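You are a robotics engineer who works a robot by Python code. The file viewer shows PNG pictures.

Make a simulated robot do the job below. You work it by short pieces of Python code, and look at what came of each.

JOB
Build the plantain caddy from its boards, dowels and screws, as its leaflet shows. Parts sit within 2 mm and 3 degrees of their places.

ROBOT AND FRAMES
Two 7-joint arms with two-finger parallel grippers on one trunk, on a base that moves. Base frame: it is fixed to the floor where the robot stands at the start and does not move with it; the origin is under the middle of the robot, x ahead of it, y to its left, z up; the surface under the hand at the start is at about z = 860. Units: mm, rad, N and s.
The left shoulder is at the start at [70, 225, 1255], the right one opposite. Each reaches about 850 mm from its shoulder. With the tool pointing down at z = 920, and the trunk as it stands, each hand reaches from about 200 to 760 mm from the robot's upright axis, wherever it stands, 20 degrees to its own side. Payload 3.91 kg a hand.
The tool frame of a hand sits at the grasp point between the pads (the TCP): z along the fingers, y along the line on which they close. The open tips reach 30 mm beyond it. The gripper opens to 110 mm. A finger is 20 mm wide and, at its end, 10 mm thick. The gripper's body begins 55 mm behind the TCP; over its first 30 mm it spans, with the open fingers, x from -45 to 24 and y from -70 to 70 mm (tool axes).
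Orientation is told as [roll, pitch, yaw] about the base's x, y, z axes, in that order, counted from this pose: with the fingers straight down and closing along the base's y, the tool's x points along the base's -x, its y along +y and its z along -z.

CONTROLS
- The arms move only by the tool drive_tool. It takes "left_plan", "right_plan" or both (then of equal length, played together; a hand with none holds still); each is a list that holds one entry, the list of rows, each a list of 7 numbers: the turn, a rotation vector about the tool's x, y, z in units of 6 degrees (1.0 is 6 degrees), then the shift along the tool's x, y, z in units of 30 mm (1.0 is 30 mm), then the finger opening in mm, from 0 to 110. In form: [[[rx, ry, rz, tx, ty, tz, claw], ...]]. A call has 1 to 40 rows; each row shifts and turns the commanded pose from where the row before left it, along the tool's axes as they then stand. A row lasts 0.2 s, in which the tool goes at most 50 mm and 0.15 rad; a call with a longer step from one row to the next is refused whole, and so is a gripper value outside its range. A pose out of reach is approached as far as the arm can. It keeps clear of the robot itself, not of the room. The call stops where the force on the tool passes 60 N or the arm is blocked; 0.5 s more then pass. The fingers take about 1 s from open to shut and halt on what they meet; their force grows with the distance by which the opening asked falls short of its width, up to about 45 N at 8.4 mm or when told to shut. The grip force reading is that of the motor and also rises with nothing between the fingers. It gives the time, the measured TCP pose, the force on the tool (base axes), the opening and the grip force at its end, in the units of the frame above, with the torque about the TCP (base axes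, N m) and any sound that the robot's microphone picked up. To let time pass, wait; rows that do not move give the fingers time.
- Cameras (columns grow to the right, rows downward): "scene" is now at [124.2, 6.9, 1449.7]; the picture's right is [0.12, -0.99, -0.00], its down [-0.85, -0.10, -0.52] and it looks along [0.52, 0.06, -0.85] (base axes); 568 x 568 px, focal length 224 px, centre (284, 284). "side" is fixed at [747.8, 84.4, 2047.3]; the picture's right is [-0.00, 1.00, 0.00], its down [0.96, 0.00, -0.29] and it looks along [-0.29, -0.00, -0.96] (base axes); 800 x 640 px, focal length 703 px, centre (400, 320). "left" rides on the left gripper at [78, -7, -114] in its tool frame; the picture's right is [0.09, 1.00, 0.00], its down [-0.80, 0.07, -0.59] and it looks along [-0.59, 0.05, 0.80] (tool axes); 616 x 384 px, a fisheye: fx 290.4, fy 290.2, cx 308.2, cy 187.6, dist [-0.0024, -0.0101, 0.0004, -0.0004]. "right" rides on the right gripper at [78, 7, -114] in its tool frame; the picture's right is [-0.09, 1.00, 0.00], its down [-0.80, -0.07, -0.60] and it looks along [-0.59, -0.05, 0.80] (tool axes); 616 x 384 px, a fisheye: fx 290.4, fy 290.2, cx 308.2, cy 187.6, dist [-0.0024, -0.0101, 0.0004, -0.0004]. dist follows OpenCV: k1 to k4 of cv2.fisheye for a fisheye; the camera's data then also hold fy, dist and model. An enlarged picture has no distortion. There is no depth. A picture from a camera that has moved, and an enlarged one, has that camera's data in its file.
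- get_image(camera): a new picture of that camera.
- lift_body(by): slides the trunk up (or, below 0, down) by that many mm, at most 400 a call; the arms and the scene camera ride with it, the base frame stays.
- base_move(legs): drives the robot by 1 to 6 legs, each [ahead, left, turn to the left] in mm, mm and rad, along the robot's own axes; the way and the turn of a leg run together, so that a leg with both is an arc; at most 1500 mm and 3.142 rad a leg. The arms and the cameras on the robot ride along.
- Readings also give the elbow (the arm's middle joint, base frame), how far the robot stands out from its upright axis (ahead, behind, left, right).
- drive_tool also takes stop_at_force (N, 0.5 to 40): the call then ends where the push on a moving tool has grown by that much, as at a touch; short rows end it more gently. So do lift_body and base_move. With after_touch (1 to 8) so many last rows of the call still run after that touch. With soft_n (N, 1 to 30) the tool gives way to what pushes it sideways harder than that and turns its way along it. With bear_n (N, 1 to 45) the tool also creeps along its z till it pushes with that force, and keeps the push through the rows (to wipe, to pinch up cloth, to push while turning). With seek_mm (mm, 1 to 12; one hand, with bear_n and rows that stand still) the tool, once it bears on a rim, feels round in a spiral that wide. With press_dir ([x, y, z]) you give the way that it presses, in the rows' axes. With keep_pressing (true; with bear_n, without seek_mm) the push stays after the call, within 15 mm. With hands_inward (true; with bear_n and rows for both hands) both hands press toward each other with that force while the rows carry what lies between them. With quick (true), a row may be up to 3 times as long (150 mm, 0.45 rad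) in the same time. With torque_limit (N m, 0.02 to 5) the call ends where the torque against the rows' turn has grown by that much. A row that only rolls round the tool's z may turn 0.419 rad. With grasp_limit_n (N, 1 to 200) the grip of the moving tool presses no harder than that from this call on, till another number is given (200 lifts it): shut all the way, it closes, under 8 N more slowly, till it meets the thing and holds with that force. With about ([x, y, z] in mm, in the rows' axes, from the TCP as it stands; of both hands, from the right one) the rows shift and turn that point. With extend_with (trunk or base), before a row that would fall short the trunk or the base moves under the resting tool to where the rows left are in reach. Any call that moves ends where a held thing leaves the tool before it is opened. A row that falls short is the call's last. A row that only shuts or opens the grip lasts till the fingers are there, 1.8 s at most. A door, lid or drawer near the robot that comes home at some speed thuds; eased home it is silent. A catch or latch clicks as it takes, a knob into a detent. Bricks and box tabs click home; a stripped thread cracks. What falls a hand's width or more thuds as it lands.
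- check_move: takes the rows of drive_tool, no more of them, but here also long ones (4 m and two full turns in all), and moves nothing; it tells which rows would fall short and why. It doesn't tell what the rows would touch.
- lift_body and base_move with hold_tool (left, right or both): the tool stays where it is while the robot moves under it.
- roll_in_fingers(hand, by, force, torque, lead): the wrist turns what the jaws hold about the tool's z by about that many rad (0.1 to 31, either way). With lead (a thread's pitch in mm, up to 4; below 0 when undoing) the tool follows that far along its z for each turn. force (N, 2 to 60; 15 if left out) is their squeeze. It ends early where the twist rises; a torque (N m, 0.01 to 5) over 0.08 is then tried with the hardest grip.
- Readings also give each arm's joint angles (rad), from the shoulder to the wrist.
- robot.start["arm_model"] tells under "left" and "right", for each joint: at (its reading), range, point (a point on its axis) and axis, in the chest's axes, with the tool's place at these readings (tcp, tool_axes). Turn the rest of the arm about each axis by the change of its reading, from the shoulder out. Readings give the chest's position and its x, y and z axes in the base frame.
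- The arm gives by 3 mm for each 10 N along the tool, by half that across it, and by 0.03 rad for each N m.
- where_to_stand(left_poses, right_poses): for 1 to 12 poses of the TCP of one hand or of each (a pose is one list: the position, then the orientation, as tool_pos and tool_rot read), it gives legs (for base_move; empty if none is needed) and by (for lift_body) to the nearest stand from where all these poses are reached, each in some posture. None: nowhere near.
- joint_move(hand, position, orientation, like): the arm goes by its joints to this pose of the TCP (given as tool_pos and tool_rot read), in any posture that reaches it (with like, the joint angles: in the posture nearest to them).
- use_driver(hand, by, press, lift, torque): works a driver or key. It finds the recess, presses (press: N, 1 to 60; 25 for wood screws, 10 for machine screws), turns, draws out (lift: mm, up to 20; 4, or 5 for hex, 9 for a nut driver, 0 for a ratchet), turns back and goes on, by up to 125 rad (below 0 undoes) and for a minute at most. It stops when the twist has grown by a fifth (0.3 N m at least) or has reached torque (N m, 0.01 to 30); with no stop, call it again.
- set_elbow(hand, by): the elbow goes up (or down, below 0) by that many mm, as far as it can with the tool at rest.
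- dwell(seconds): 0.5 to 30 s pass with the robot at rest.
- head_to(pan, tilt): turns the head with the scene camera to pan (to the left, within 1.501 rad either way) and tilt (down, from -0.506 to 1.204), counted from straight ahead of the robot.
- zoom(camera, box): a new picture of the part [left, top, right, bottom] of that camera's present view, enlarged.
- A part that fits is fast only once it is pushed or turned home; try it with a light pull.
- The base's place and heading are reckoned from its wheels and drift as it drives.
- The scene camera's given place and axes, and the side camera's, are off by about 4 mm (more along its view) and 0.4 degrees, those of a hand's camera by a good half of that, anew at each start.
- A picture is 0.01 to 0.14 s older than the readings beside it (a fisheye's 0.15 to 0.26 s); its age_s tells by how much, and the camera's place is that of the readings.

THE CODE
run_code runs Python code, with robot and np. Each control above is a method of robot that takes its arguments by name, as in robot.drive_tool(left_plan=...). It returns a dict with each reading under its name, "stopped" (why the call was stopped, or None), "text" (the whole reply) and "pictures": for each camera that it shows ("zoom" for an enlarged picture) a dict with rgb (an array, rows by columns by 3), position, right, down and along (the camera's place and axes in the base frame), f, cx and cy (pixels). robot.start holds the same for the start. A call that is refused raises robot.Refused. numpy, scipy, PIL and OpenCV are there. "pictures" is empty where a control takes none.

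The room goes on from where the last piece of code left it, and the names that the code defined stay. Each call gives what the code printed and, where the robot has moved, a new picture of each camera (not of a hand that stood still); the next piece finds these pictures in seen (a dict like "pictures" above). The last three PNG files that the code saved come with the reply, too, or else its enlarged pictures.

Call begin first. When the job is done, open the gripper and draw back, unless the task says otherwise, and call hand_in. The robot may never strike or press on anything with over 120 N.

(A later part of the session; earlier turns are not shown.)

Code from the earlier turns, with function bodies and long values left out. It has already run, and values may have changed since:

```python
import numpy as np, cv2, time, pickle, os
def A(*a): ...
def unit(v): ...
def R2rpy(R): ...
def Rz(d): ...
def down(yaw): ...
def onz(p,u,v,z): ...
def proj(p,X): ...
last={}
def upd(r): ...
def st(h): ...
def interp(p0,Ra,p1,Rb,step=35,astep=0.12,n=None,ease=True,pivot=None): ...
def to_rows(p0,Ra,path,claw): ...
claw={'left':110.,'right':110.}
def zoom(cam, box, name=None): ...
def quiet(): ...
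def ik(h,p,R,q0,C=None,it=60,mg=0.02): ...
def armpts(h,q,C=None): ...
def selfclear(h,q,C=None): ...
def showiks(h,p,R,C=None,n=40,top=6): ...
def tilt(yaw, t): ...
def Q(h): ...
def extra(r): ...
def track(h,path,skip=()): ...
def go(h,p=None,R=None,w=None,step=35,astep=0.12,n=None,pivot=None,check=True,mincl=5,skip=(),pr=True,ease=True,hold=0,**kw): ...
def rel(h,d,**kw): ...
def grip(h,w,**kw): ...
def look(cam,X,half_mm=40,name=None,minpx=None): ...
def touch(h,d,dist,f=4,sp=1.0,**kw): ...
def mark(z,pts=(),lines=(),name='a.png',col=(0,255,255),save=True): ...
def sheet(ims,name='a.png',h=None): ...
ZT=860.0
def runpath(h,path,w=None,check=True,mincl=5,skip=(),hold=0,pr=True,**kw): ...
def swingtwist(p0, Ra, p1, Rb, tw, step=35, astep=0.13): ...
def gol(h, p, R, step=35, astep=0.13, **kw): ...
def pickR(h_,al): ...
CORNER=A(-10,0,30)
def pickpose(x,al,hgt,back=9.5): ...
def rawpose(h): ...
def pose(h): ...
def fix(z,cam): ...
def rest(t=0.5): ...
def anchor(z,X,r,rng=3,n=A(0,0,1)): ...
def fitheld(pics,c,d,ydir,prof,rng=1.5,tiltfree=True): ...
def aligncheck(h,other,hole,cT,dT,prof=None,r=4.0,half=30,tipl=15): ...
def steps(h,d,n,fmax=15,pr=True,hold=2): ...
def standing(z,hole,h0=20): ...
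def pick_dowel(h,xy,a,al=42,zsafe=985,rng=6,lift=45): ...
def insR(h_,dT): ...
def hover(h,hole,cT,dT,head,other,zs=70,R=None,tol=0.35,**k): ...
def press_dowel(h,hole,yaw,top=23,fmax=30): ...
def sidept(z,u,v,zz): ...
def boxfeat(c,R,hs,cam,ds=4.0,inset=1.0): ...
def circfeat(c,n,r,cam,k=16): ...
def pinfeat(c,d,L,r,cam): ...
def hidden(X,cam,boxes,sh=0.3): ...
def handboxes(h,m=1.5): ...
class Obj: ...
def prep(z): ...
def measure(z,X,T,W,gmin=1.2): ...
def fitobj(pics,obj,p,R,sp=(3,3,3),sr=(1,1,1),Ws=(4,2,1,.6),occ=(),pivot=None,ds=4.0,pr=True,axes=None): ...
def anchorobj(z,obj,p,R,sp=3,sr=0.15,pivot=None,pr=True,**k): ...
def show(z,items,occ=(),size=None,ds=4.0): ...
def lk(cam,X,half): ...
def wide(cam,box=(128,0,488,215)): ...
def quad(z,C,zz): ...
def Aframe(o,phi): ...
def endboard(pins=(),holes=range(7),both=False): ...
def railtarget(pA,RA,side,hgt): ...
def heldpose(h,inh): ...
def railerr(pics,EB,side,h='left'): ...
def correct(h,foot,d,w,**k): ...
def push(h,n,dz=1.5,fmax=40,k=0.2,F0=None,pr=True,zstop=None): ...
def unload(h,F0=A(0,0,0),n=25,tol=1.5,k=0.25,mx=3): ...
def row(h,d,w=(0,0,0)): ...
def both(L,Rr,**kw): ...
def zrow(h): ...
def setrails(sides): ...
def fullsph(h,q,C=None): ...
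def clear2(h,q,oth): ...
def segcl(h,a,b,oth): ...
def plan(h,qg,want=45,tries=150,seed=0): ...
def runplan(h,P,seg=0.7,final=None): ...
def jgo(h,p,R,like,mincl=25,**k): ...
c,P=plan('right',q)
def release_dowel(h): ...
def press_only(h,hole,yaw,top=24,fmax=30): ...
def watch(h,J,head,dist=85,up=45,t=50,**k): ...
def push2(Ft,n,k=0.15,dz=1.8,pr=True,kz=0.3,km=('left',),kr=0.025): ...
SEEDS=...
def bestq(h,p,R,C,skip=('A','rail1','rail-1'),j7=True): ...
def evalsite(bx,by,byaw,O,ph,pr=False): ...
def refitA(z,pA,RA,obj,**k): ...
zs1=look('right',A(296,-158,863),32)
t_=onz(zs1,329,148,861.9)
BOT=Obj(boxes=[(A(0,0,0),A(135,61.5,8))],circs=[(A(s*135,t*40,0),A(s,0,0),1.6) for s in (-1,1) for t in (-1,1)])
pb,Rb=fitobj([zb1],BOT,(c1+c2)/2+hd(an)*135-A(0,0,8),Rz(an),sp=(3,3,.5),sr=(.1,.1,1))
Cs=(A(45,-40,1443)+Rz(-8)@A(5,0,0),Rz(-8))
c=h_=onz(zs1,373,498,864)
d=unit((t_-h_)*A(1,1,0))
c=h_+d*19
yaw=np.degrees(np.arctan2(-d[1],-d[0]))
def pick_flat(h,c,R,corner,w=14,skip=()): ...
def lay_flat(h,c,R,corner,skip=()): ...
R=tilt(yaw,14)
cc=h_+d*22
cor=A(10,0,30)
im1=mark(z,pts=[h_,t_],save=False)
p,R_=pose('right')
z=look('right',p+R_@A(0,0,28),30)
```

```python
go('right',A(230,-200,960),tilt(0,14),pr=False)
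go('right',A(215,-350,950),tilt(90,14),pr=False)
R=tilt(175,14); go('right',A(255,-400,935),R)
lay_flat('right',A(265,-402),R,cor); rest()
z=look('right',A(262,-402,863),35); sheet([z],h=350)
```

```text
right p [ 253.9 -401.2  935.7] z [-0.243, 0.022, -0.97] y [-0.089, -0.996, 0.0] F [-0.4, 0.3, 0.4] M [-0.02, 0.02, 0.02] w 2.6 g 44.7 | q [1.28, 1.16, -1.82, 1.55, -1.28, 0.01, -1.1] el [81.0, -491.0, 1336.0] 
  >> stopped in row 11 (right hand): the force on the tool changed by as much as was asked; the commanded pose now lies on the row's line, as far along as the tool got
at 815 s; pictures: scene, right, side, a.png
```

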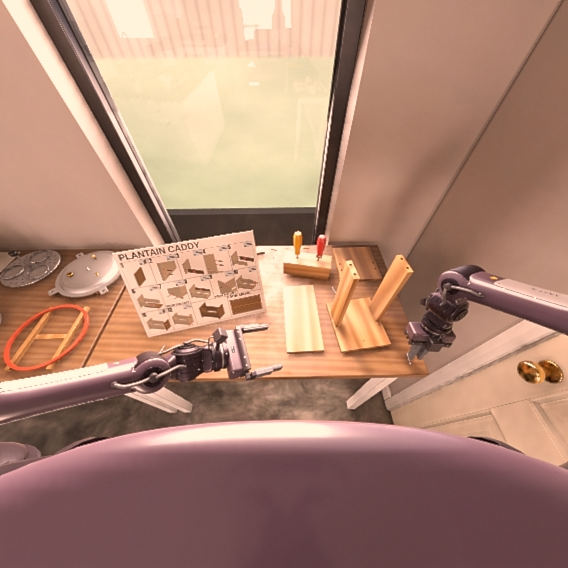

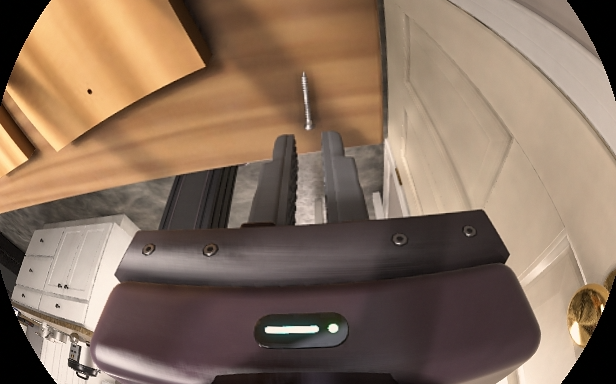

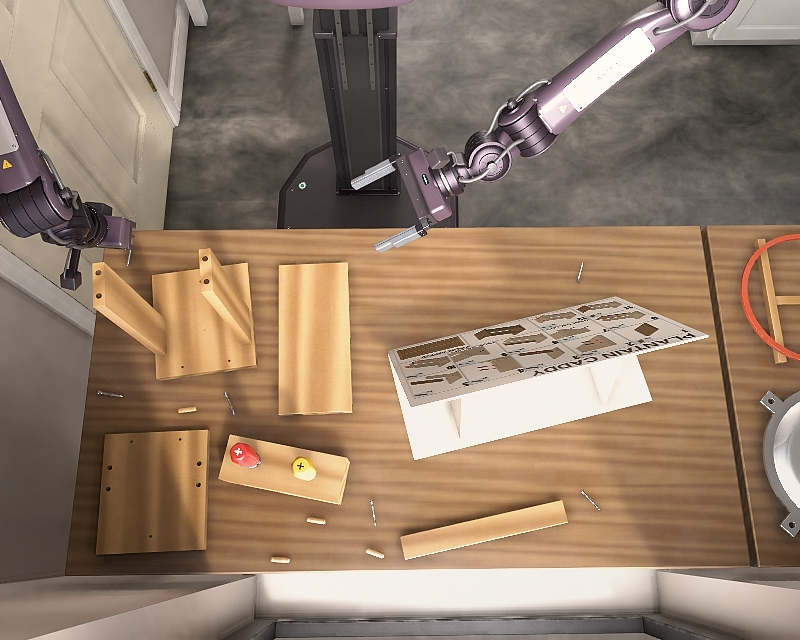

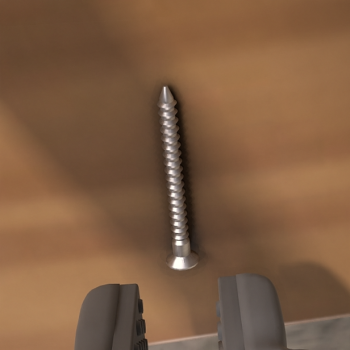

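```python
for b in [(45,-40,-8,1380),(0,-40,-8,1350),(-20,-40,-12,1340)]:
    C=(A(b[0],b[1],b[3])+Rz(b[2])@A(5,0,0),Rz(b[2])); print(b)
    for nm,p,R in [('start',A(570,-50,894),down(3)),('end',A(385,-60,894),down(3)),('S4',A(535,-180,890),down(22)),('lat0',A(240,-140,894),down(90)),('lat1',A(240,90,894),down(90))]:
        print('  ',nm,end=''); _=showiks('left',p,R,C,top=1,n=25)
quiet()
```

```text
(45, -40, -8, 1380)
   start  q [1.15, 0.19, -1.64, 0.97, -1.21, -0.25, 2.52] mg 0.25 el [421.0, 173.0, 1259.0] (11, 'drivers19') 121
   end  q [-0.01, 0.12, -0.88, 1.72, 0.9, -1.66, 0.17] mg 0.34 el [161.0, 192.0, 1081.0] (35, 'rail-116') 67
   S4  q [1.03, -0.24, -1.35, 0.5, -1.23, -0.53, 2.68] mg 0.16 el [379.0, 50.0, 1238.0] (14, 'rail-118') 59
   lat0  q [0.01, 0.15, -1.33, 1.77, 0.7, -1.65, 2.35] mg 0.36 el [159.0, 197.0, 1081.0] (57, 'rail-116') 29
   lat1  q [-0.75, 0.35, -0.58, 2.23, 0.86, -1.35, 1.51] mg 0.29 el [-22.0, 292.0, 1160.0] (86, 'table16') 40
(0, -40, -8, 1350)
   start  q [1.28, 0.1, -1.77, 0.79, -1.21, -0.05, 2.48] mg 0.26 el [386.0, 144.0, 1261.0] (11, 'drivers19') 118
   end  q [-0.01, 0.05, -0.63, 1.75, 0.26, -1.72, 0.57] mg 0.28 el [116.0, 175.0, 1050.0] (35, 'rail-116') 58
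   S4  q [0.77, -0.27, -0.47, 0.62, -0.79, -1.36, 1.82] mg 0.13 el [299.0, 57.0, 1157.0] (14, 'rail-118') 25
   lat0  q [-0.03, 0.12, -1.08, 1.84, 0.2, -1.72, 2.59] mg 0.28 el [104.0, 191.0, 1050.0] (57, 'rail-116') 50
   lat1  q [-0.54, 0.46, -0.66, 2.26, 0.98, -1.56, 1.51] mg 0.26 el [-6.0, 314.0, 1106.0] (86, 'table16') 38
(-20, -40, -12, 1340)
   start  q [1.33, 0.18, -1.83, 0.83, -1.19, 0.02, 2.52] mg 0.27 el [385.0, 141.0, 1264.0] (11, 'drivers19') 133
   end  q [-0.03, 0.02, -0.46, 1.78, 0.01, -1.75, 0.71] mg 0.26 el [103.0, 161.0, 1040.0] (35, 'rail-116') 56
   S4  q [0.75, -0.21, -0.37, 0.69, -0.77, -1.42, 1.78] mg 0.19 el [290.0, 53.0, 1141.0] (14, 'rail-118') 27
   lat0  q [-0.05, 0.13, -0.98, 1.88, 0.19, -1.75, 2.58] mg 0.26 el [98.0, 188.0, 1040.0] (57, 'rail-116') 47
   lat1  q [-0.48, 0.5, -0.67, 2.27, 1.2, -1.63, 1.4] mg 0.25 el [16.0, 320.0, 1094.0] (86, 'table16') 33
at 815 s; pictures: q.png
```

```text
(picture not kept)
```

```python
go('right',A(200,-360,990),tilt(90,10),w=110,pr=False)
go('right',A(130,-340,1010),tilt(50,25),pr=False)
go('left',A(190,60,1060),tilt(-50,45)@Rz(180),pr=False)
r=upd(robot.base_move(legs=[[110,0,0]])); extra(r); print(last['robot x, y, heading'])
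r=upd(robot.lift_body(by=1345-last['chest position'][2])); extra(r)
st('left'); st('right')
gol('left',A(380,-30,1010),tilt(-10,15),w=80,hold=1); rest()
z=wide('left'); pb,Rb=fitobj([z],BOT,A(pb[0],pb[1],868),Rz(3.1),sp=(4,4,.4),sr=(.1,.1,1),Ws=(7,4,2,1,.6)); print(pb,np.degrees(np.arctan2(Rb[1,0],Rb[0,0])))
sheet([show(z,[(BOT,pb,Rb)])])
```

```text
[-10.5, 2.4, 0.005]
left p [ 298.5   61.3 1025.4] z [0.453, -0.544, -0.707] y [-0.768, -0.641, 0.001] F [0.4, 0.0, 0.7] M [0.03, 0.0, -0.02] w 109.8 g 0.0 | q [0.7, 1.23, -1.5, 2.52, -0.23, -0.69, -2.04] el [133.0, 506.0, 1253.0] 
right p [ 239.1 -338.6  975. ] z [0.275, 0.321, -0.906] y [-0.766, 0.643, -0.005] F [0.4, -0.2, -0.7] M [0.01, 0.0, 0.02] w 109.7 g 0.1 | q [1.12, 2.04, -1.87, 2.35, -0.57, -0.02, 0.81] el [-49.0, -500.0, 1388.0] 
left p [ 380.1  -30.3 1008.8] z [0.255, -0.046, -0.966] y [0.173, 0.985, -0.001] F [0.8, 0.9, 0.1] M [0.06, 0.01, 0.01] w 79.6 g 0.0 | q [1.94, -0.01, -2.16, 1.94, -0.93, -0.11, -3.0] el [344.0, 206.0, 1442.0] 
fit n [255] in 0.83 d [-1.11  1.25 -0.35] rot [ 0.06  0.04 -0.1 ] sd [0.02 0.03 0.08] [0.07 0.04 0.02]
[416.72 -56.64 867.65] 2.9999351630023767
at 830 s; pictures: scene, right, left, side, a.png
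```

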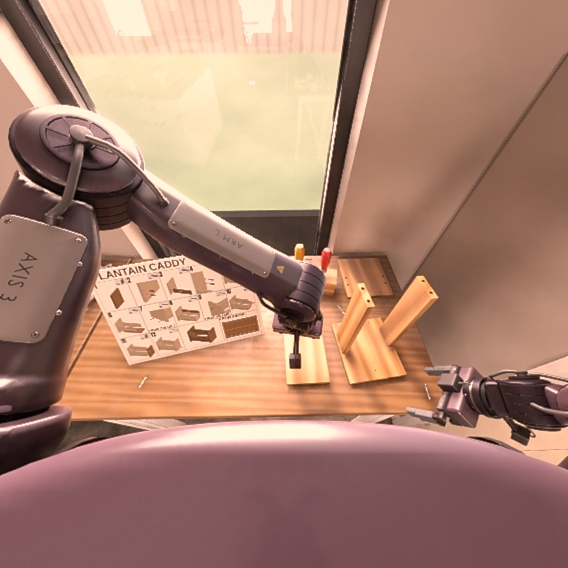

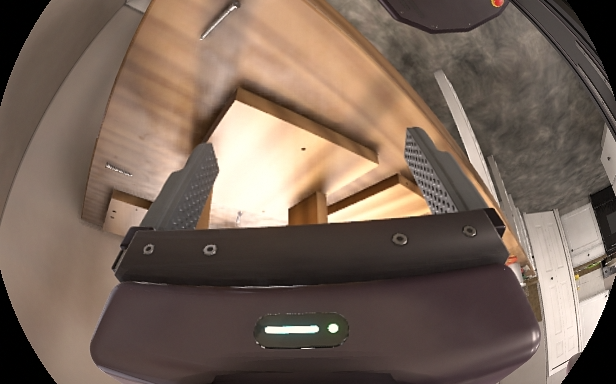

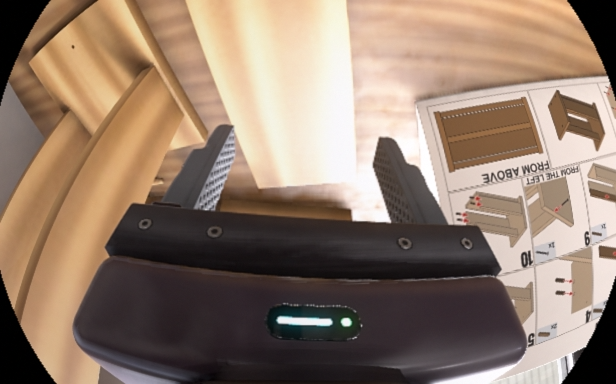

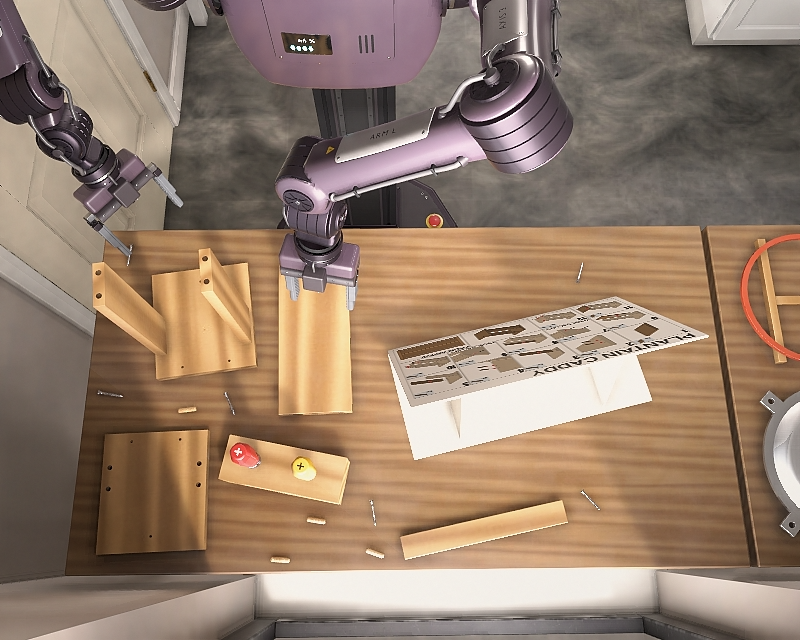

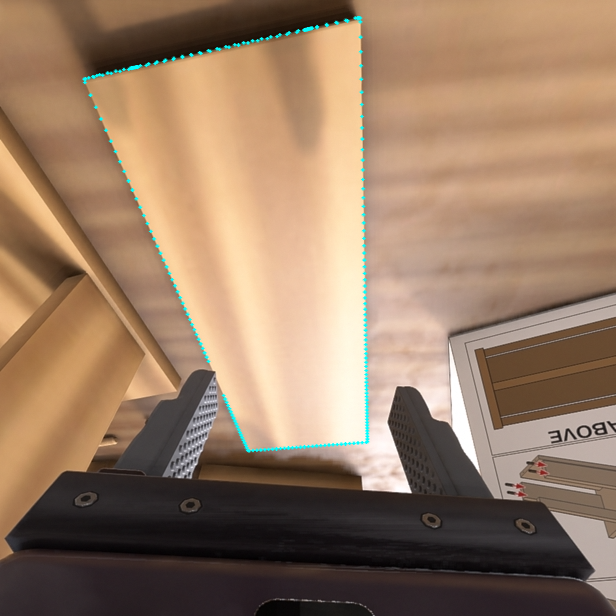

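```python
go('left',A(300,50,1010),tilt(-20,8),pr=False)
p0,Ra=pose('left'); path,t=swingtwist(p0,Ra,A(330,20,1010),tilt(3,10),5.8); print(t); runpath('left',path)
R=tilt(3,10); far=pb+Rb[:,0]*135; cor=A(10,0,30)
P=lambda s,hgt:A(far[0],far[1],ZT+hgt)+Rb[:,0]*s-R@cor
go('left',P(-60,70),R,w=76,pr=False); go('left',P(12,45),R)
go('left',P(12,4),R,step=10,stop_at_force=6)
assert not last['stopped']
go('left',P(-175,4),R,step=4.8,ease=False,stop_at_force=10)
rel('left',[8,0,0],pr=False); rel('left',[0,0,60],pr=False)
```

```text
5.879649594056244
Traceback (most recent call last):
  File "code85", line 3, in <module>
    p0,Ra=pose('left'); path,t=swingtwist(p0,Ra,A(330,20,1010),tilt(3,10),5.8); print(t); runpath('left',path)
                                                                                          ~~~~~~~^^^^^^^^^^^^^
RuntimeError: left hand would fall short: row 2, 3, 4, 5, 6, 7, 8, 9, 10, 11, 12, 13, 14, 15, 16, 17, 18, 19, 20, 21, 22, 23, 24, 25, 26, 27, 28, 29, 30, 31, 32, 33, 34, 35, 36, 37, 38, 39, 40 (row 2: the arm would meet the robot's body; short by 1.0 mm and 0.052 rad; another posture of the arm reaches the last pose; with extend_with the robot looks for a place from which the rows are in reach){'ok': False, 'cl': (5, 'table16'), 'sc': -17, 'mg': 0.02}
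at 832 s; pictures: scene, left, side
```

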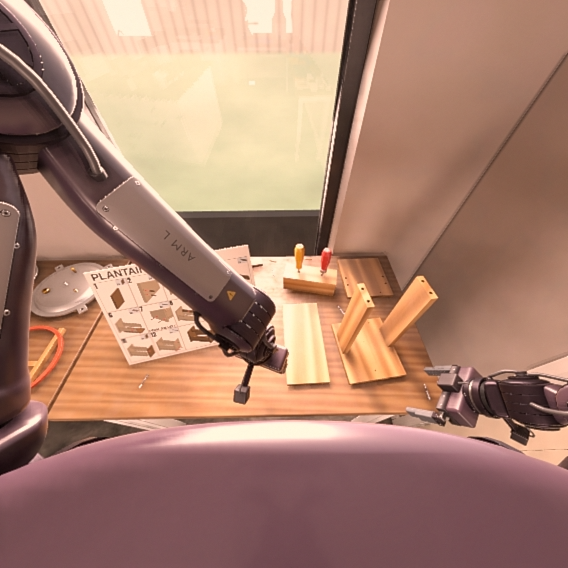

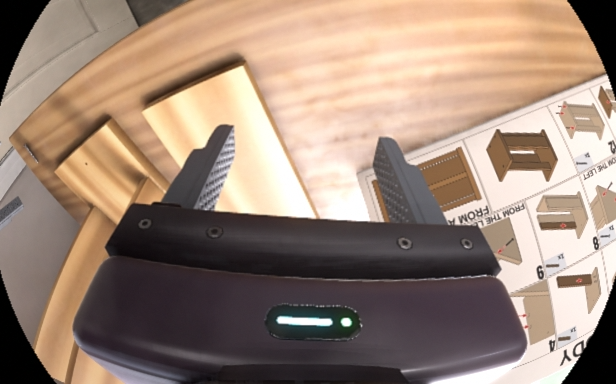

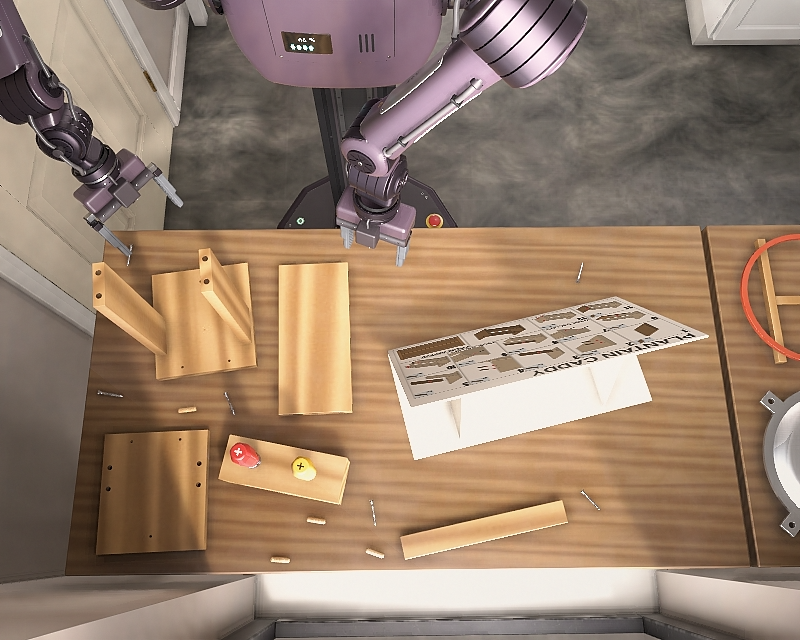

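```python
st('left')
R=tilt(3,10); far=pb+Rb[:,0]*135; cor=A(10,0,30)
P=lambda s,hgt:A(far[0],far[1],ZT+hgt)+Rb[:,0]*s-R@cor
def chk(h,wps,step=40):
    p0,Ra=pose(h); rows=[]; path=[]
    for p,R in wps:
        pa=interp(p0,Ra,np.array(p,float),R,step,0.14,ease=False); rows+=to_rows(p0,Ra,pa,claw[h]); path+=pa; p0,Ra=np.array(p,float),R
    print(len(rows),robot.check_move(**{h+'_plan':[rows[:40]]})['text'],track(h,path))
chk('left',[(P(-60,70),R),(P(12,45),R),(P(12,4),R),(P(-175,4),R)])
_=showiks('left',P(12,4),R,top=4); _=showiks('left',P(-175,4),R,top=4); quiet()
```

```text
left p [ 300.9   49.7 1011. ] z [0.131, -0.047, -0.99] y [0.348, 0.937, 0.002] F [0.2, 0.2, 0.2] M [-0.02, -0.01, -0.04] w 79.6 g 0.0 | q [2.26, -0.04, -2.43, 2.3, -0.52, -0.08, -3.01] el [300.0, 200.0, 1524.0] 
15 left hand would fall short: row 8, 9, 10 (row 8: joint 3, 7 at its end (1 is at the shoulder); short by 33.0 mm and 0.0 rad; another posture of the arm reaches the last pose; with extend_with the robot looks for a place from which the rows are in reach) {'ok': False, 'cl': (35, 'rail-116'), 'sc': 58, 'mg': 0.02}
  q [1.0, -0.18, -0.99, 0.55, -1.06, -0.9, 1.86] mg 0.22 el [308.0, 158.0, 1196.0] (28, 'drivers19') 62
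  q [1.18, -0.23, -1.51, 0.47, -1.14, -0.41, 2.21] mg 0.17 el [322.0, 140.0, 1236.0] (28, 'drivers19') 77
  q [1.25, -0.26, -1.8, 0.5, -1.11, -0.15, 2.39] mg 0.15 el [326.0, 133.0, 1252.0] (28, 'drivers19') 80
  q [0.64, -0.22, -0.54, 0.87, -0.3, -1.37, 0.92] mg 0.18 el [242.0, 152.0, 1122.0] (28, 'drivers19') 13
  q [0.17, 0.02, -0.88, 1.62, 0.04, -1.61, 0.9] mg 0.40 el [119.0, 216.0, 1051.0] (38, 'rail-116') 52
  q [0.18, 0.01, -0.94, 1.61, 0.29, -1.61, 0.7] mg 0.40 el [122.0, 216.0, 1052.0] (38, 'rail-116') 52
  q [0.24, -0.09, -0.65, 1.48, -1.16, -1.62, 1.86] mg 0.31 el [141.0, 187.0, 1060.0] (38, 'rail-116') 43
  q [1.67, -0.25, -2.36, 1.55, -0.81, -0.05, -2.86] mg 0.15 el [343.0, 139.0, 1360.0] (38, 'rail-116') 97
at 832 s; pictures: scene, side, q.png
```

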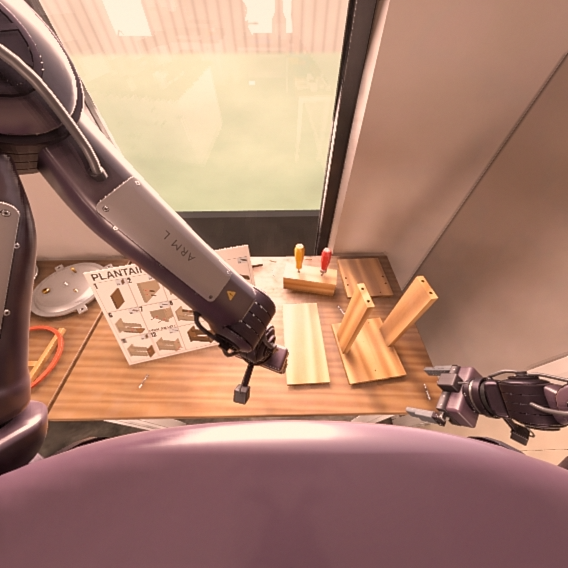

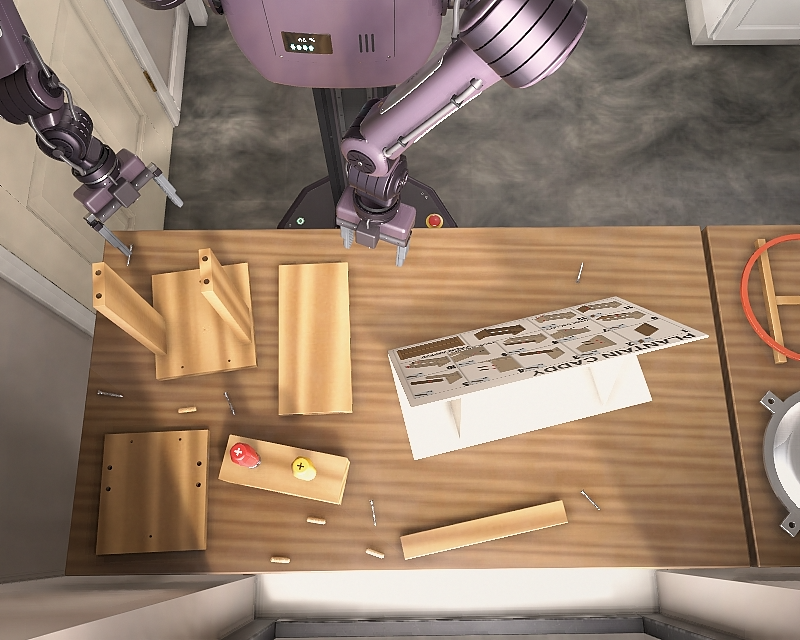

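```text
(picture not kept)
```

```python
r=upd(robot.base_move(legs=[[30,0,0]])); extra(r); print(last['robot x, y, heading'])
R=tilt(3,12)
jgo('left',A(390,-20,960),R,[0.2,0.15,-0.7,1.8,0,-1.7,0.8],mincl=25,tries=250)
rest(); z=wide('left'); pb,Rb=fitobj([z],BOT,A(pb[0],pb[1],868),Rz(3),sp=(4,4,.4),sr=(.1,.1,1),Ws=(6,4,2,1,.6)); far=pb+Rb[:,0]*135
chk('left',[(P(-60,70),R),(P(12,45),R),(P(12,4),R),(P(-175,4),R)]); quiet()
```

```text
[17.6, 1.7, 0.001]
plan clearance 39 self cap 38 vias 1
Traceback (most recent call last):
  File "code87", line 4, in <module>
    jgo('left',A(390,-20,960),R,[0.2,0.15,-0.7,1.8,0,-1.7,0.8],mincl=25,tries=250)
    ~~~^^^^^^^^^^^^^^^^^^^^^^^^^^^^^^^^^^^^^^^^^^^^^^^^^^^^^^^^^^^^^^^^^^^^^^^^^^^
Refused: it found no way there; nothing moved
at 838 s; pictures: scene, right, left, side
```

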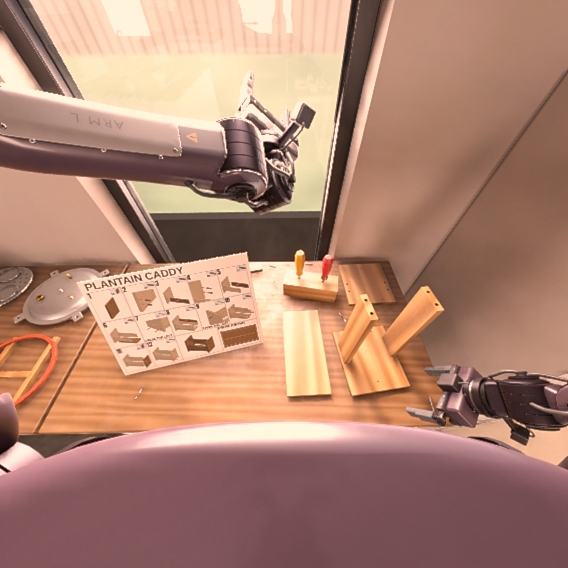

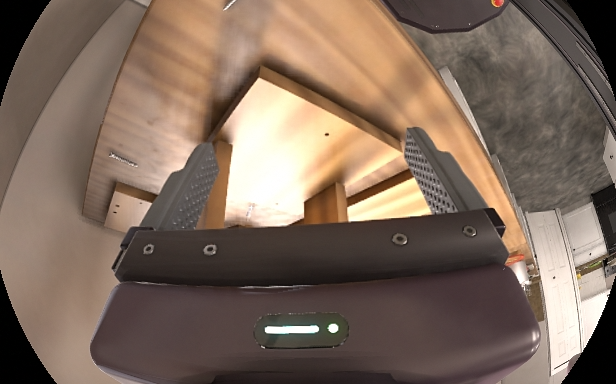

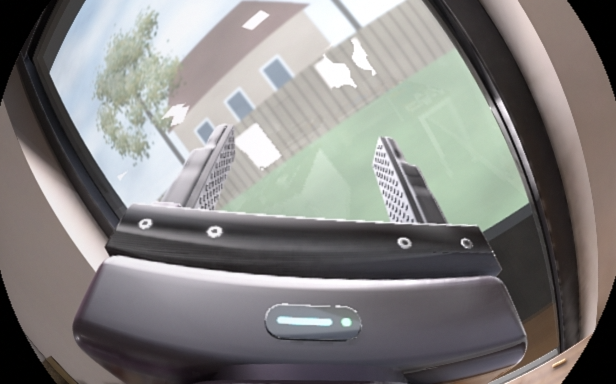

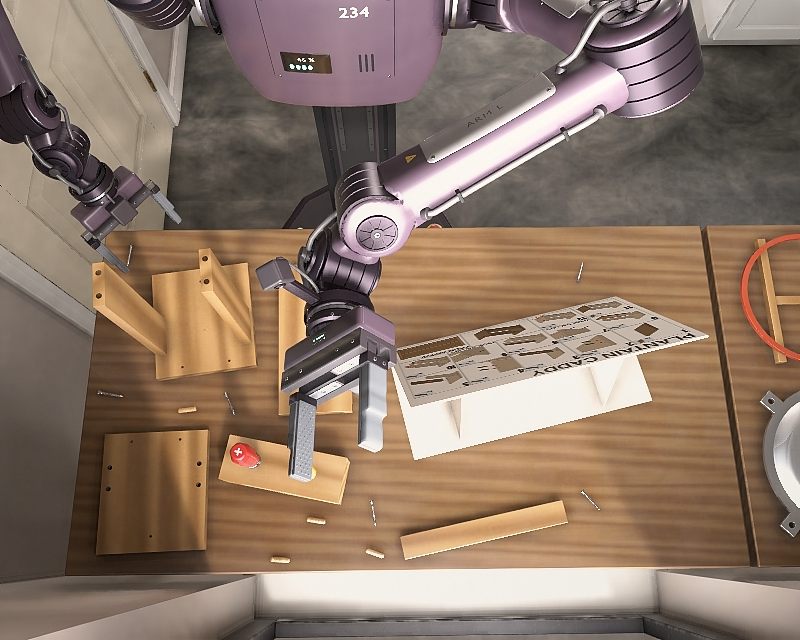

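```python
rest(); st('left'); print(last['chest position'])
q,ok=ik('left',A(390,-20,960),R,A(0.2,0.15,-0.7,1.8,0,-1.7,0.8),mg=0.05); print(q,ok)
c,Pl=plan('left',q,tries=300,want=50,seed=1); a=Q('left')
for b in Pl:
    for t in np.linspace(0.2,1,5): qq=a+(b-a)*t; print(np.round(qq,2),armpts('left',qq)[1].round(),selfclear('left',qq))
    a=b
quiet()
```

```text
left p [ 660.9   34.3 1427.9] z [0.95, 0.021, 0.313] y [0.233, -0.716, -0.659] F [0.4, 0.0, -0.5] M [0.02, 0.0, -0.04] w 79.6 g 0.1 | q [2.23, 0.34, -2.09, 1.8, -0.61, -1.32, -1.26] el [323.0, 312.0, 1513.0] 
[22.7, 0.7, 1344.2]
[ 0.11  0.13 -0.86  1.92  0.02 -1.77  0.9 ] True
plan clearance 40 self cap 39 vias 1
[ 2.02  0.32 -1.92  1.77 -0.55 -1.41 -0.99] [ 651.   -1. 1396.] 122
[ 1.82  0.3  -1.76  1.73 -0.5  -1.49 -0.72] [ 647.  -20. 1365.] 131
[ 1.62  0.28 -1.59  1.69 -0.44 -1.57 -0.45] [ 646.  -24. 1332.] 138
[ 1.41  0.26 -1.42  1.65 -0.39 -1.65 -0.18] [ 648.  -12. 1291.] 136
[ 1.21  0.24 -1.25  1.61 -0.33 -1.73  0.09] [ 647.   12. 1239.] 128
[ 0.99  0.21 -1.17  1.67 -0.26 -1.74  0.26] [ 607.   -5. 1162.] 102
[ 0.77  0.19 -1.1   1.74 -0.19 -1.75  0.42] [ 560.  -17. 1097.] 68
[ 0.55  0.17 -1.02  1.8  -0.12 -1.76  0.58] [ 506.  -23. 1042.] 42
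[ 0.33  0.15 -0.94  1.86 -0.05 -1.77  0.74] [450. -24. 997.] 25
[ 0.11  0.13 -0.86  1.92  0.02 -1.77  0.9 ] [390. -20. 960.] 25
at 838 s; pictures: scene, side, q.png
```

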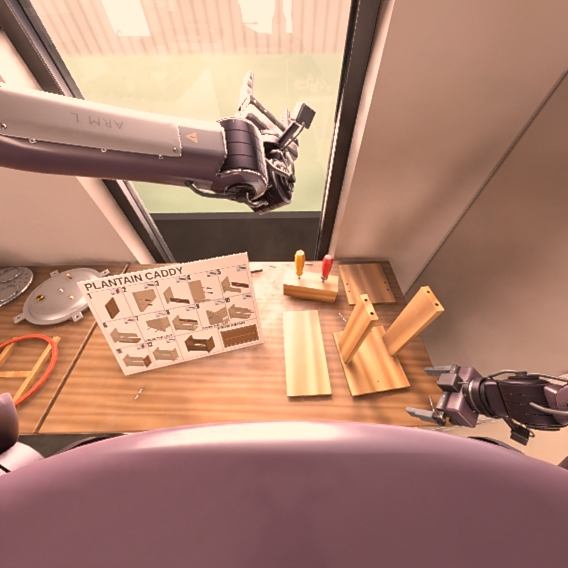

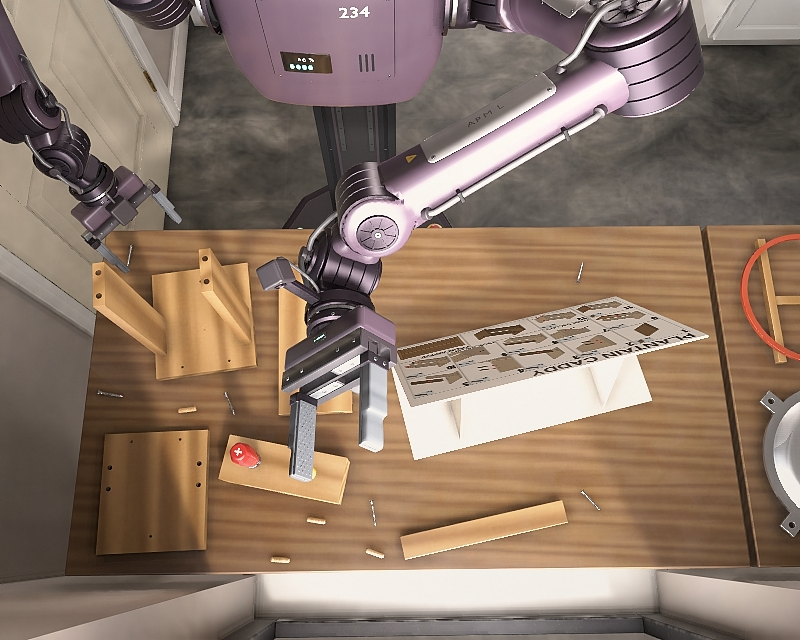

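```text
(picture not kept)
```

```python
def runplan(h,P,seg=0.45,final=None):
    a=Q(h)
    for j,b in enumerate(P):
        n=int(np.ceil(np.abs(b-a)[:6].max()/seg))
        for k in range(1,n+1):
            q=a+(b-a)*k/n; _,p,R=armpts(h,q)
            if final is not None and j==len(P)-1 and k==n: p,R=final
            r=robot.joint_move(hand=h,position=[float(x) for x in p],orientation=[float(x) for x in R2rpy(R)],like=[float(x) for x in q]); upd(r); extra(r)
            d=np.abs(Q(h)-q).max()
            if r['stopped'] or d>0.5: st(h); raise RuntimeError('off plan %.2f'%d)
        a=b
    st(h)
jgo('left',A(500,-30,990),R,[0.8,0.1,-1.3,1.5,-0.6,-1.2,1.5],mincl=30,tries=300,want=50)
rest(); z=wide('left'); pb,Rb=fitobj([z],BOT,A(pb[0],pb[1],868),Rz(3),sp=(4,4,.4),sr=(.1,.1,1),Ws=(6,4,2,1,.6)); far=pb+Rb[:,0]*135
chk('left',[(P(-60,70),R),(P(12,45),R),(P(12,4),R),(P(-175,4),R)]); quiet()
```

```text
plan clearance 34 self cap 33 vias 1
Traceback (most recent call last):
  File "code89", line 14, in <module>
    jgo('left',A(500,-30,990),R,[0.8,0.1,-1.3,1.5,-0.6,-1.2,1.5],mincl=30,tries=300,want=50)
    ~~~^^^^^^^^^^^^^^^^^^^^^^^^^^^^^^^^^^^^^^^^^^^^^^^^^^^^^^^^^^^^^^^^^^^^^^^^^^^^^^^^^^^^^
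  File "code89", line 9, in runplan
    r=robot.joint_move(hand=h,position=[float(x) for x in p],orientation=[float(x) for x in R2rpy(R)],like=[float(x) for x in q]); upd(r); extra(r)
Refused: it found no way there; nothing moved
at 846 s; pictures: scene, left, side
```

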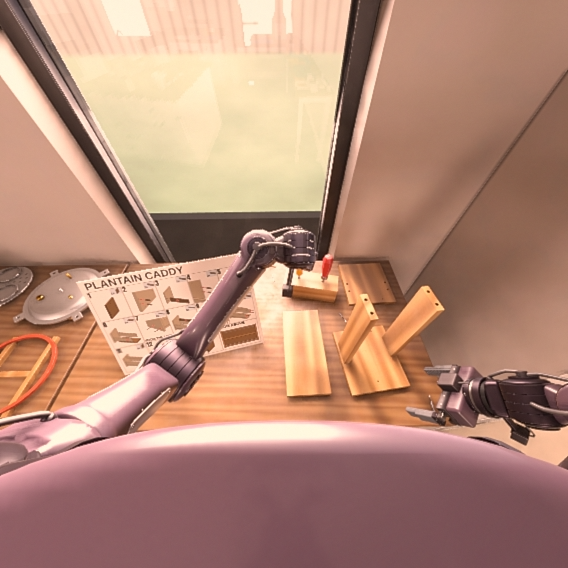

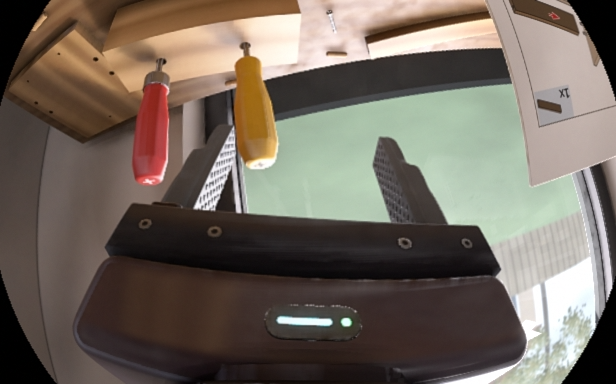

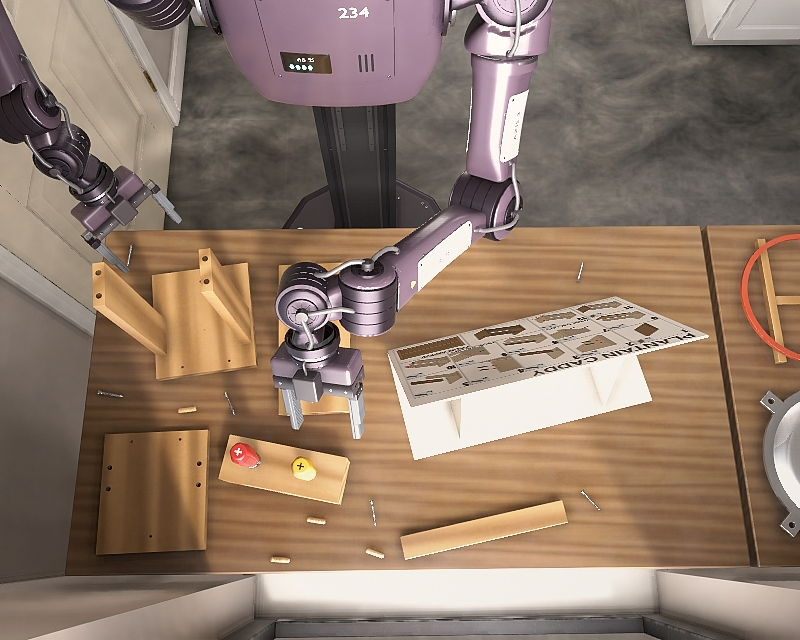

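```python
rest(); st('left')
chk('left',[(A(510,-30,1060),tilt(3,25)),(P(-50,90),R),(P(12,45),R),(P(12,4),R),(P(-175,4),R)]); quiet()
```

```text
left p [ 588.1  -10.2 1093.3] z [0.619, 0.073, -0.782] y [0.173, 0.959, 0.227] F [0.4, -0.2, -0.2] M [-0.02, 0.01, -0.02] w 79.6 g 0.2 | q [0.62, 0.01, -0.62, 1.63, -0.94, -1.67, 1.28] el [277.0, 219.0, 1112.0] 
15 left hand would fall short: row 7, 8, 9, 10 (row 7: the arm would meet the robot's body; short by 10.0 mm and 0.0 rad; another posture of the arm reaches the last pose; with extend_with the robot looks for a place from which the rows are in reach) {'ok': True, 'cl': (30, 'leaf11'), 'sc': 15, 'mg': 0.16}
at 846 s; pictures: scene, side, q.png
```

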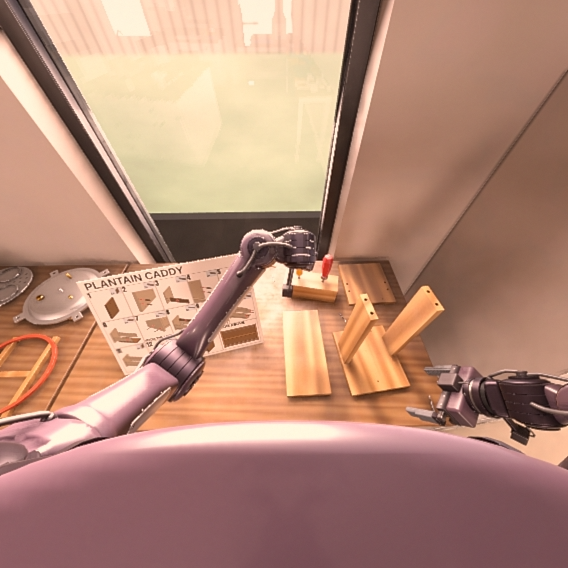

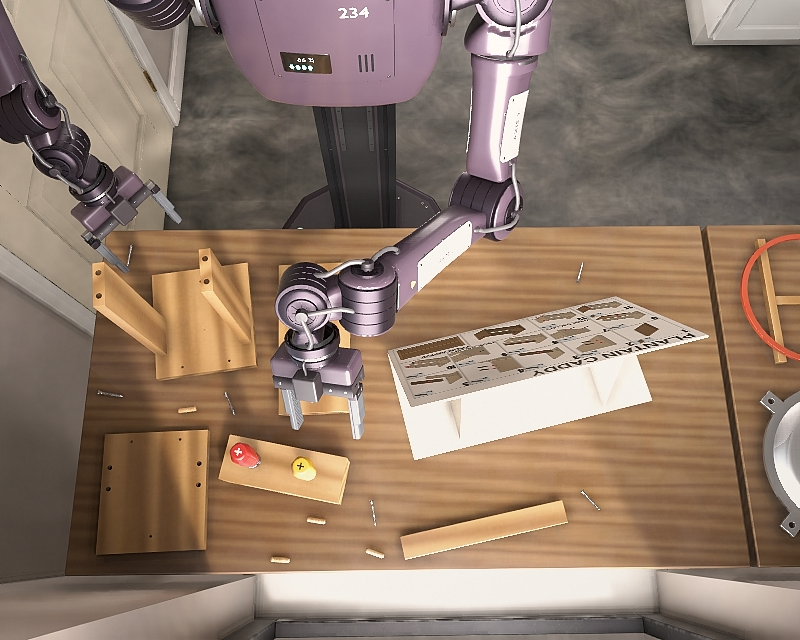

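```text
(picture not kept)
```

```python
go('left',A(510,-30,1060),tilt(3,25),pr=False); go('left',P(-50,120),R)
r=upd(robot.set_elbow(hand='left',by=150)); extra(r); st('left')
chk('left',[(P(-50,90),R),(P(12,45),R),(P(12,4),R),(P(-175,4),R)]); quiet()
```

```text
left p [ 506.2  -52.6 1008.2] z [0.207, 0.013, -0.978] y [-0.051, 0.999, 0.002] F [0.0, 0.5, 0.0] M [-0.02, 0.0, 0.03] w 79.6 g 0.0 | q [0.38, -0.13, -0.7, 1.6, 0.04, -1.82, 0.72] el [212.0, 178.0, 1076.0] 
  >> left hand out of reach, approached as far as the arm can: row 1
left p [ 506.1  -52.7 1008.6] z [0.207, 0.011, -0.978] y [-0.051, 0.999, -0.0] F [-0.3, -0.9, -0.1] M [-0.01, 0.01, -0.02] w 79.6 g 0.1 | q [0.45, -0.09, -0.84, 1.58, 0.45, -1.83, 0.44] el [227.0, 187.0, 1081.0] 
10 left hand would fall short: row 2, 3, 4, 5 (row 2: the arm would meet the robot's body; short by 6.0 mm and 0.0 rad; another posture of the arm reaches the last pose; with extend_with the robot looks for a place from which the rows are in reach) {'ok': True, 'cl': (32, 'drivers19'), 'sc': 13, 'mg': 0.16}
at 851 s; pictures: scene, left, side, q.png
```

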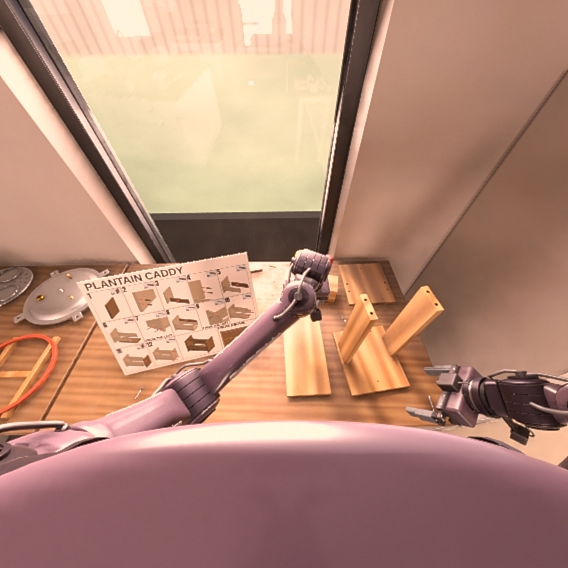

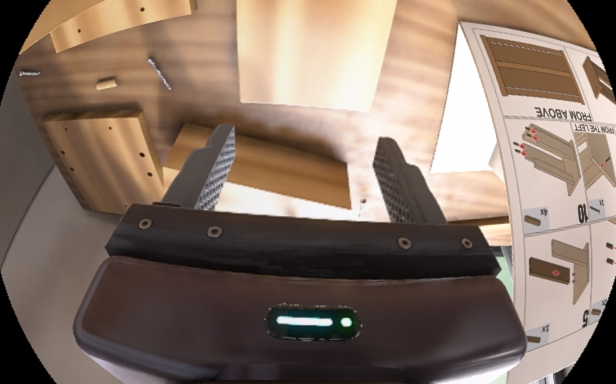

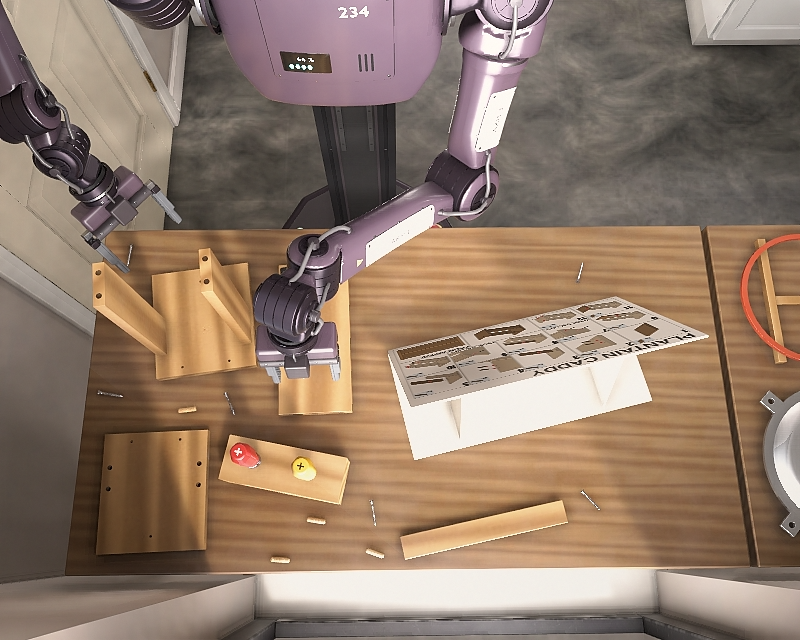

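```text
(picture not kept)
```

```python
rel('right',[0,20,70],pr=False)
r=upd(robot.base_move(legs=[[20,-42,np.radians(-8)]],hold_tool='left')); extra(r); print(last['robot x, y, heading'])
r=upd(robot.lift_body(by=-35,hold_tool='left')); extra(r); st('left'); st('right')
rest(); z=wide('left'); pb,Rb=fitobj([z],BOT,A(pb[0],pb[1],868),Rz(3),sp=(4,4,.4),sr=(.1,.1,1),Ws=(6,4,2,1,.6)); far=pb+Rb[:,0]*135
chk('left',[(P(-50,90),R),(P(12,45),R),(P(12,4),R),(P(-175,4),R)]); sheet([show(z,[(BOT,pb,Rb)])],h=400)
```

```text
[37.8, -39.4, -0.129]
  >> left hand out of reach, approached as far as the arm can: row 1
left p [ 506.   -50.7 1010.9] z [0.207, 0.01, -0.978] y [-0.054, 0.999, -0.001] F [0.3, 0.5, 0.0] M [0.01, -0.04, 0.0] w 79.6 g 0.1 | q [0.36, 0.16, -0.73, 1.9, 0.5, -1.98, 0.43] el [256.0, 192.0, 1042.0] 
right p [ 242.7 -393.3 1020.2] z [0.32, 0.278, -0.906] y [-0.667, 0.745, -0.007] F [-0.5, -1.1, -0.4] M [0.0, -0.02, 0.01] w 109.7 g 0.0 | q [1.8, 2.28, -1.97, 2.52, -1.2, -0.01, 0.92] el [-129.0, -486.0, 1266.0] 
fit n [109] in 0.92 d [0.72 1.59 0.68] rot [0.   0.11 0.3 ] sd [0.12 0.05 0.13] [0.08 0.09 0.04]
10 every row is in reach {'ok': True, 'cl': (32, 'drivers19'), 'sc': 35, 'mg': 0.11}
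at 857 s; pictures: scene, right, side, a.png
```

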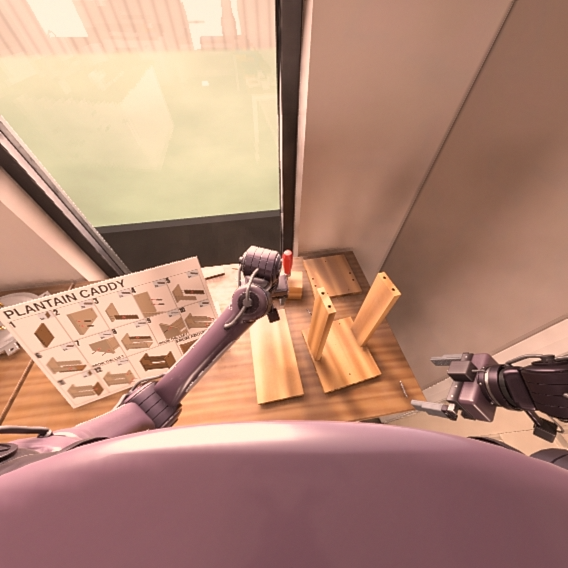

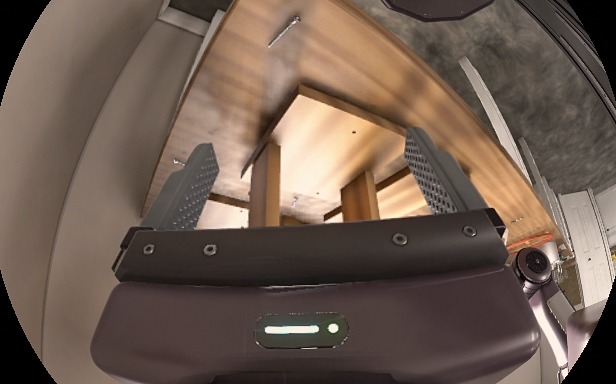

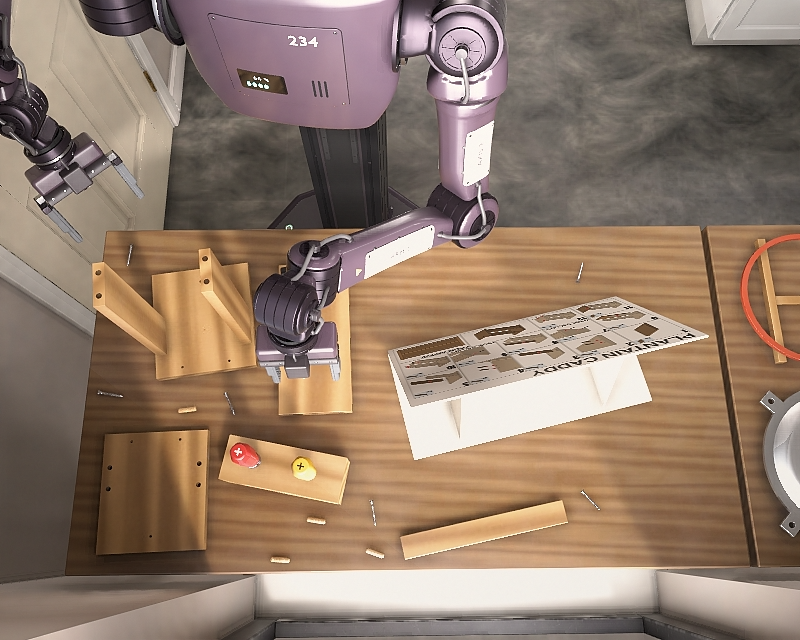

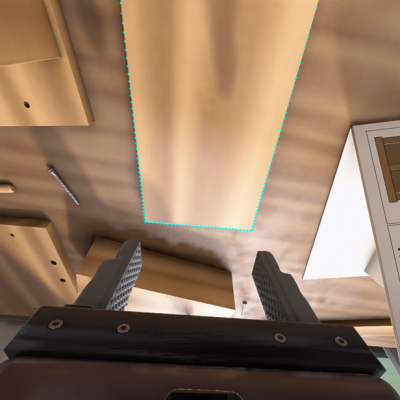

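```python
go('left',P(-20,80),R,w=76,pr=False); go('left',P(13,45),R,pr=False)
go('left',P(13,4),R,step=10,stop_at_force=6)
assert not last['stopped']
go('left',P(-172,4),R,step=4.8,ease=False,stop_at_force=10)
rel('left',[8,0,0],pr=False); rel('left',[0,0,60],pr=False); rest()
zs=zoom('side',[220,150,420,350],'a.png')
```

```text
left p [570.5 -45.3 894. ] z [0.211, 0.014, -0.977] y [-0.057, 0.998, 0.002] F [-0.5, 0.2, 1.0] M [-0.07, -0.03, 0.0] w 75.7 g 0.1 | q [0.3, -0.0, -0.55, 1.5, 0.43, -1.59, 0.3] el [234.0, 149.0, 1033.0] 
left p [382.8 -55.7 897. ] z [0.204, 0.015, -0.979] y [-0.049, 0.999, 0.005] F [0.7, 1.1, 2.0] M [-0.02, -0.01, 0.06] w 75.8 g 0.0 | q [0.11, 0.35, -1.04, 2.0, 0.57, -1.71, 0.68] el [188.0, 254.0, 1032.0]
at 872 s; pictures: scene, left, side, a.png
```

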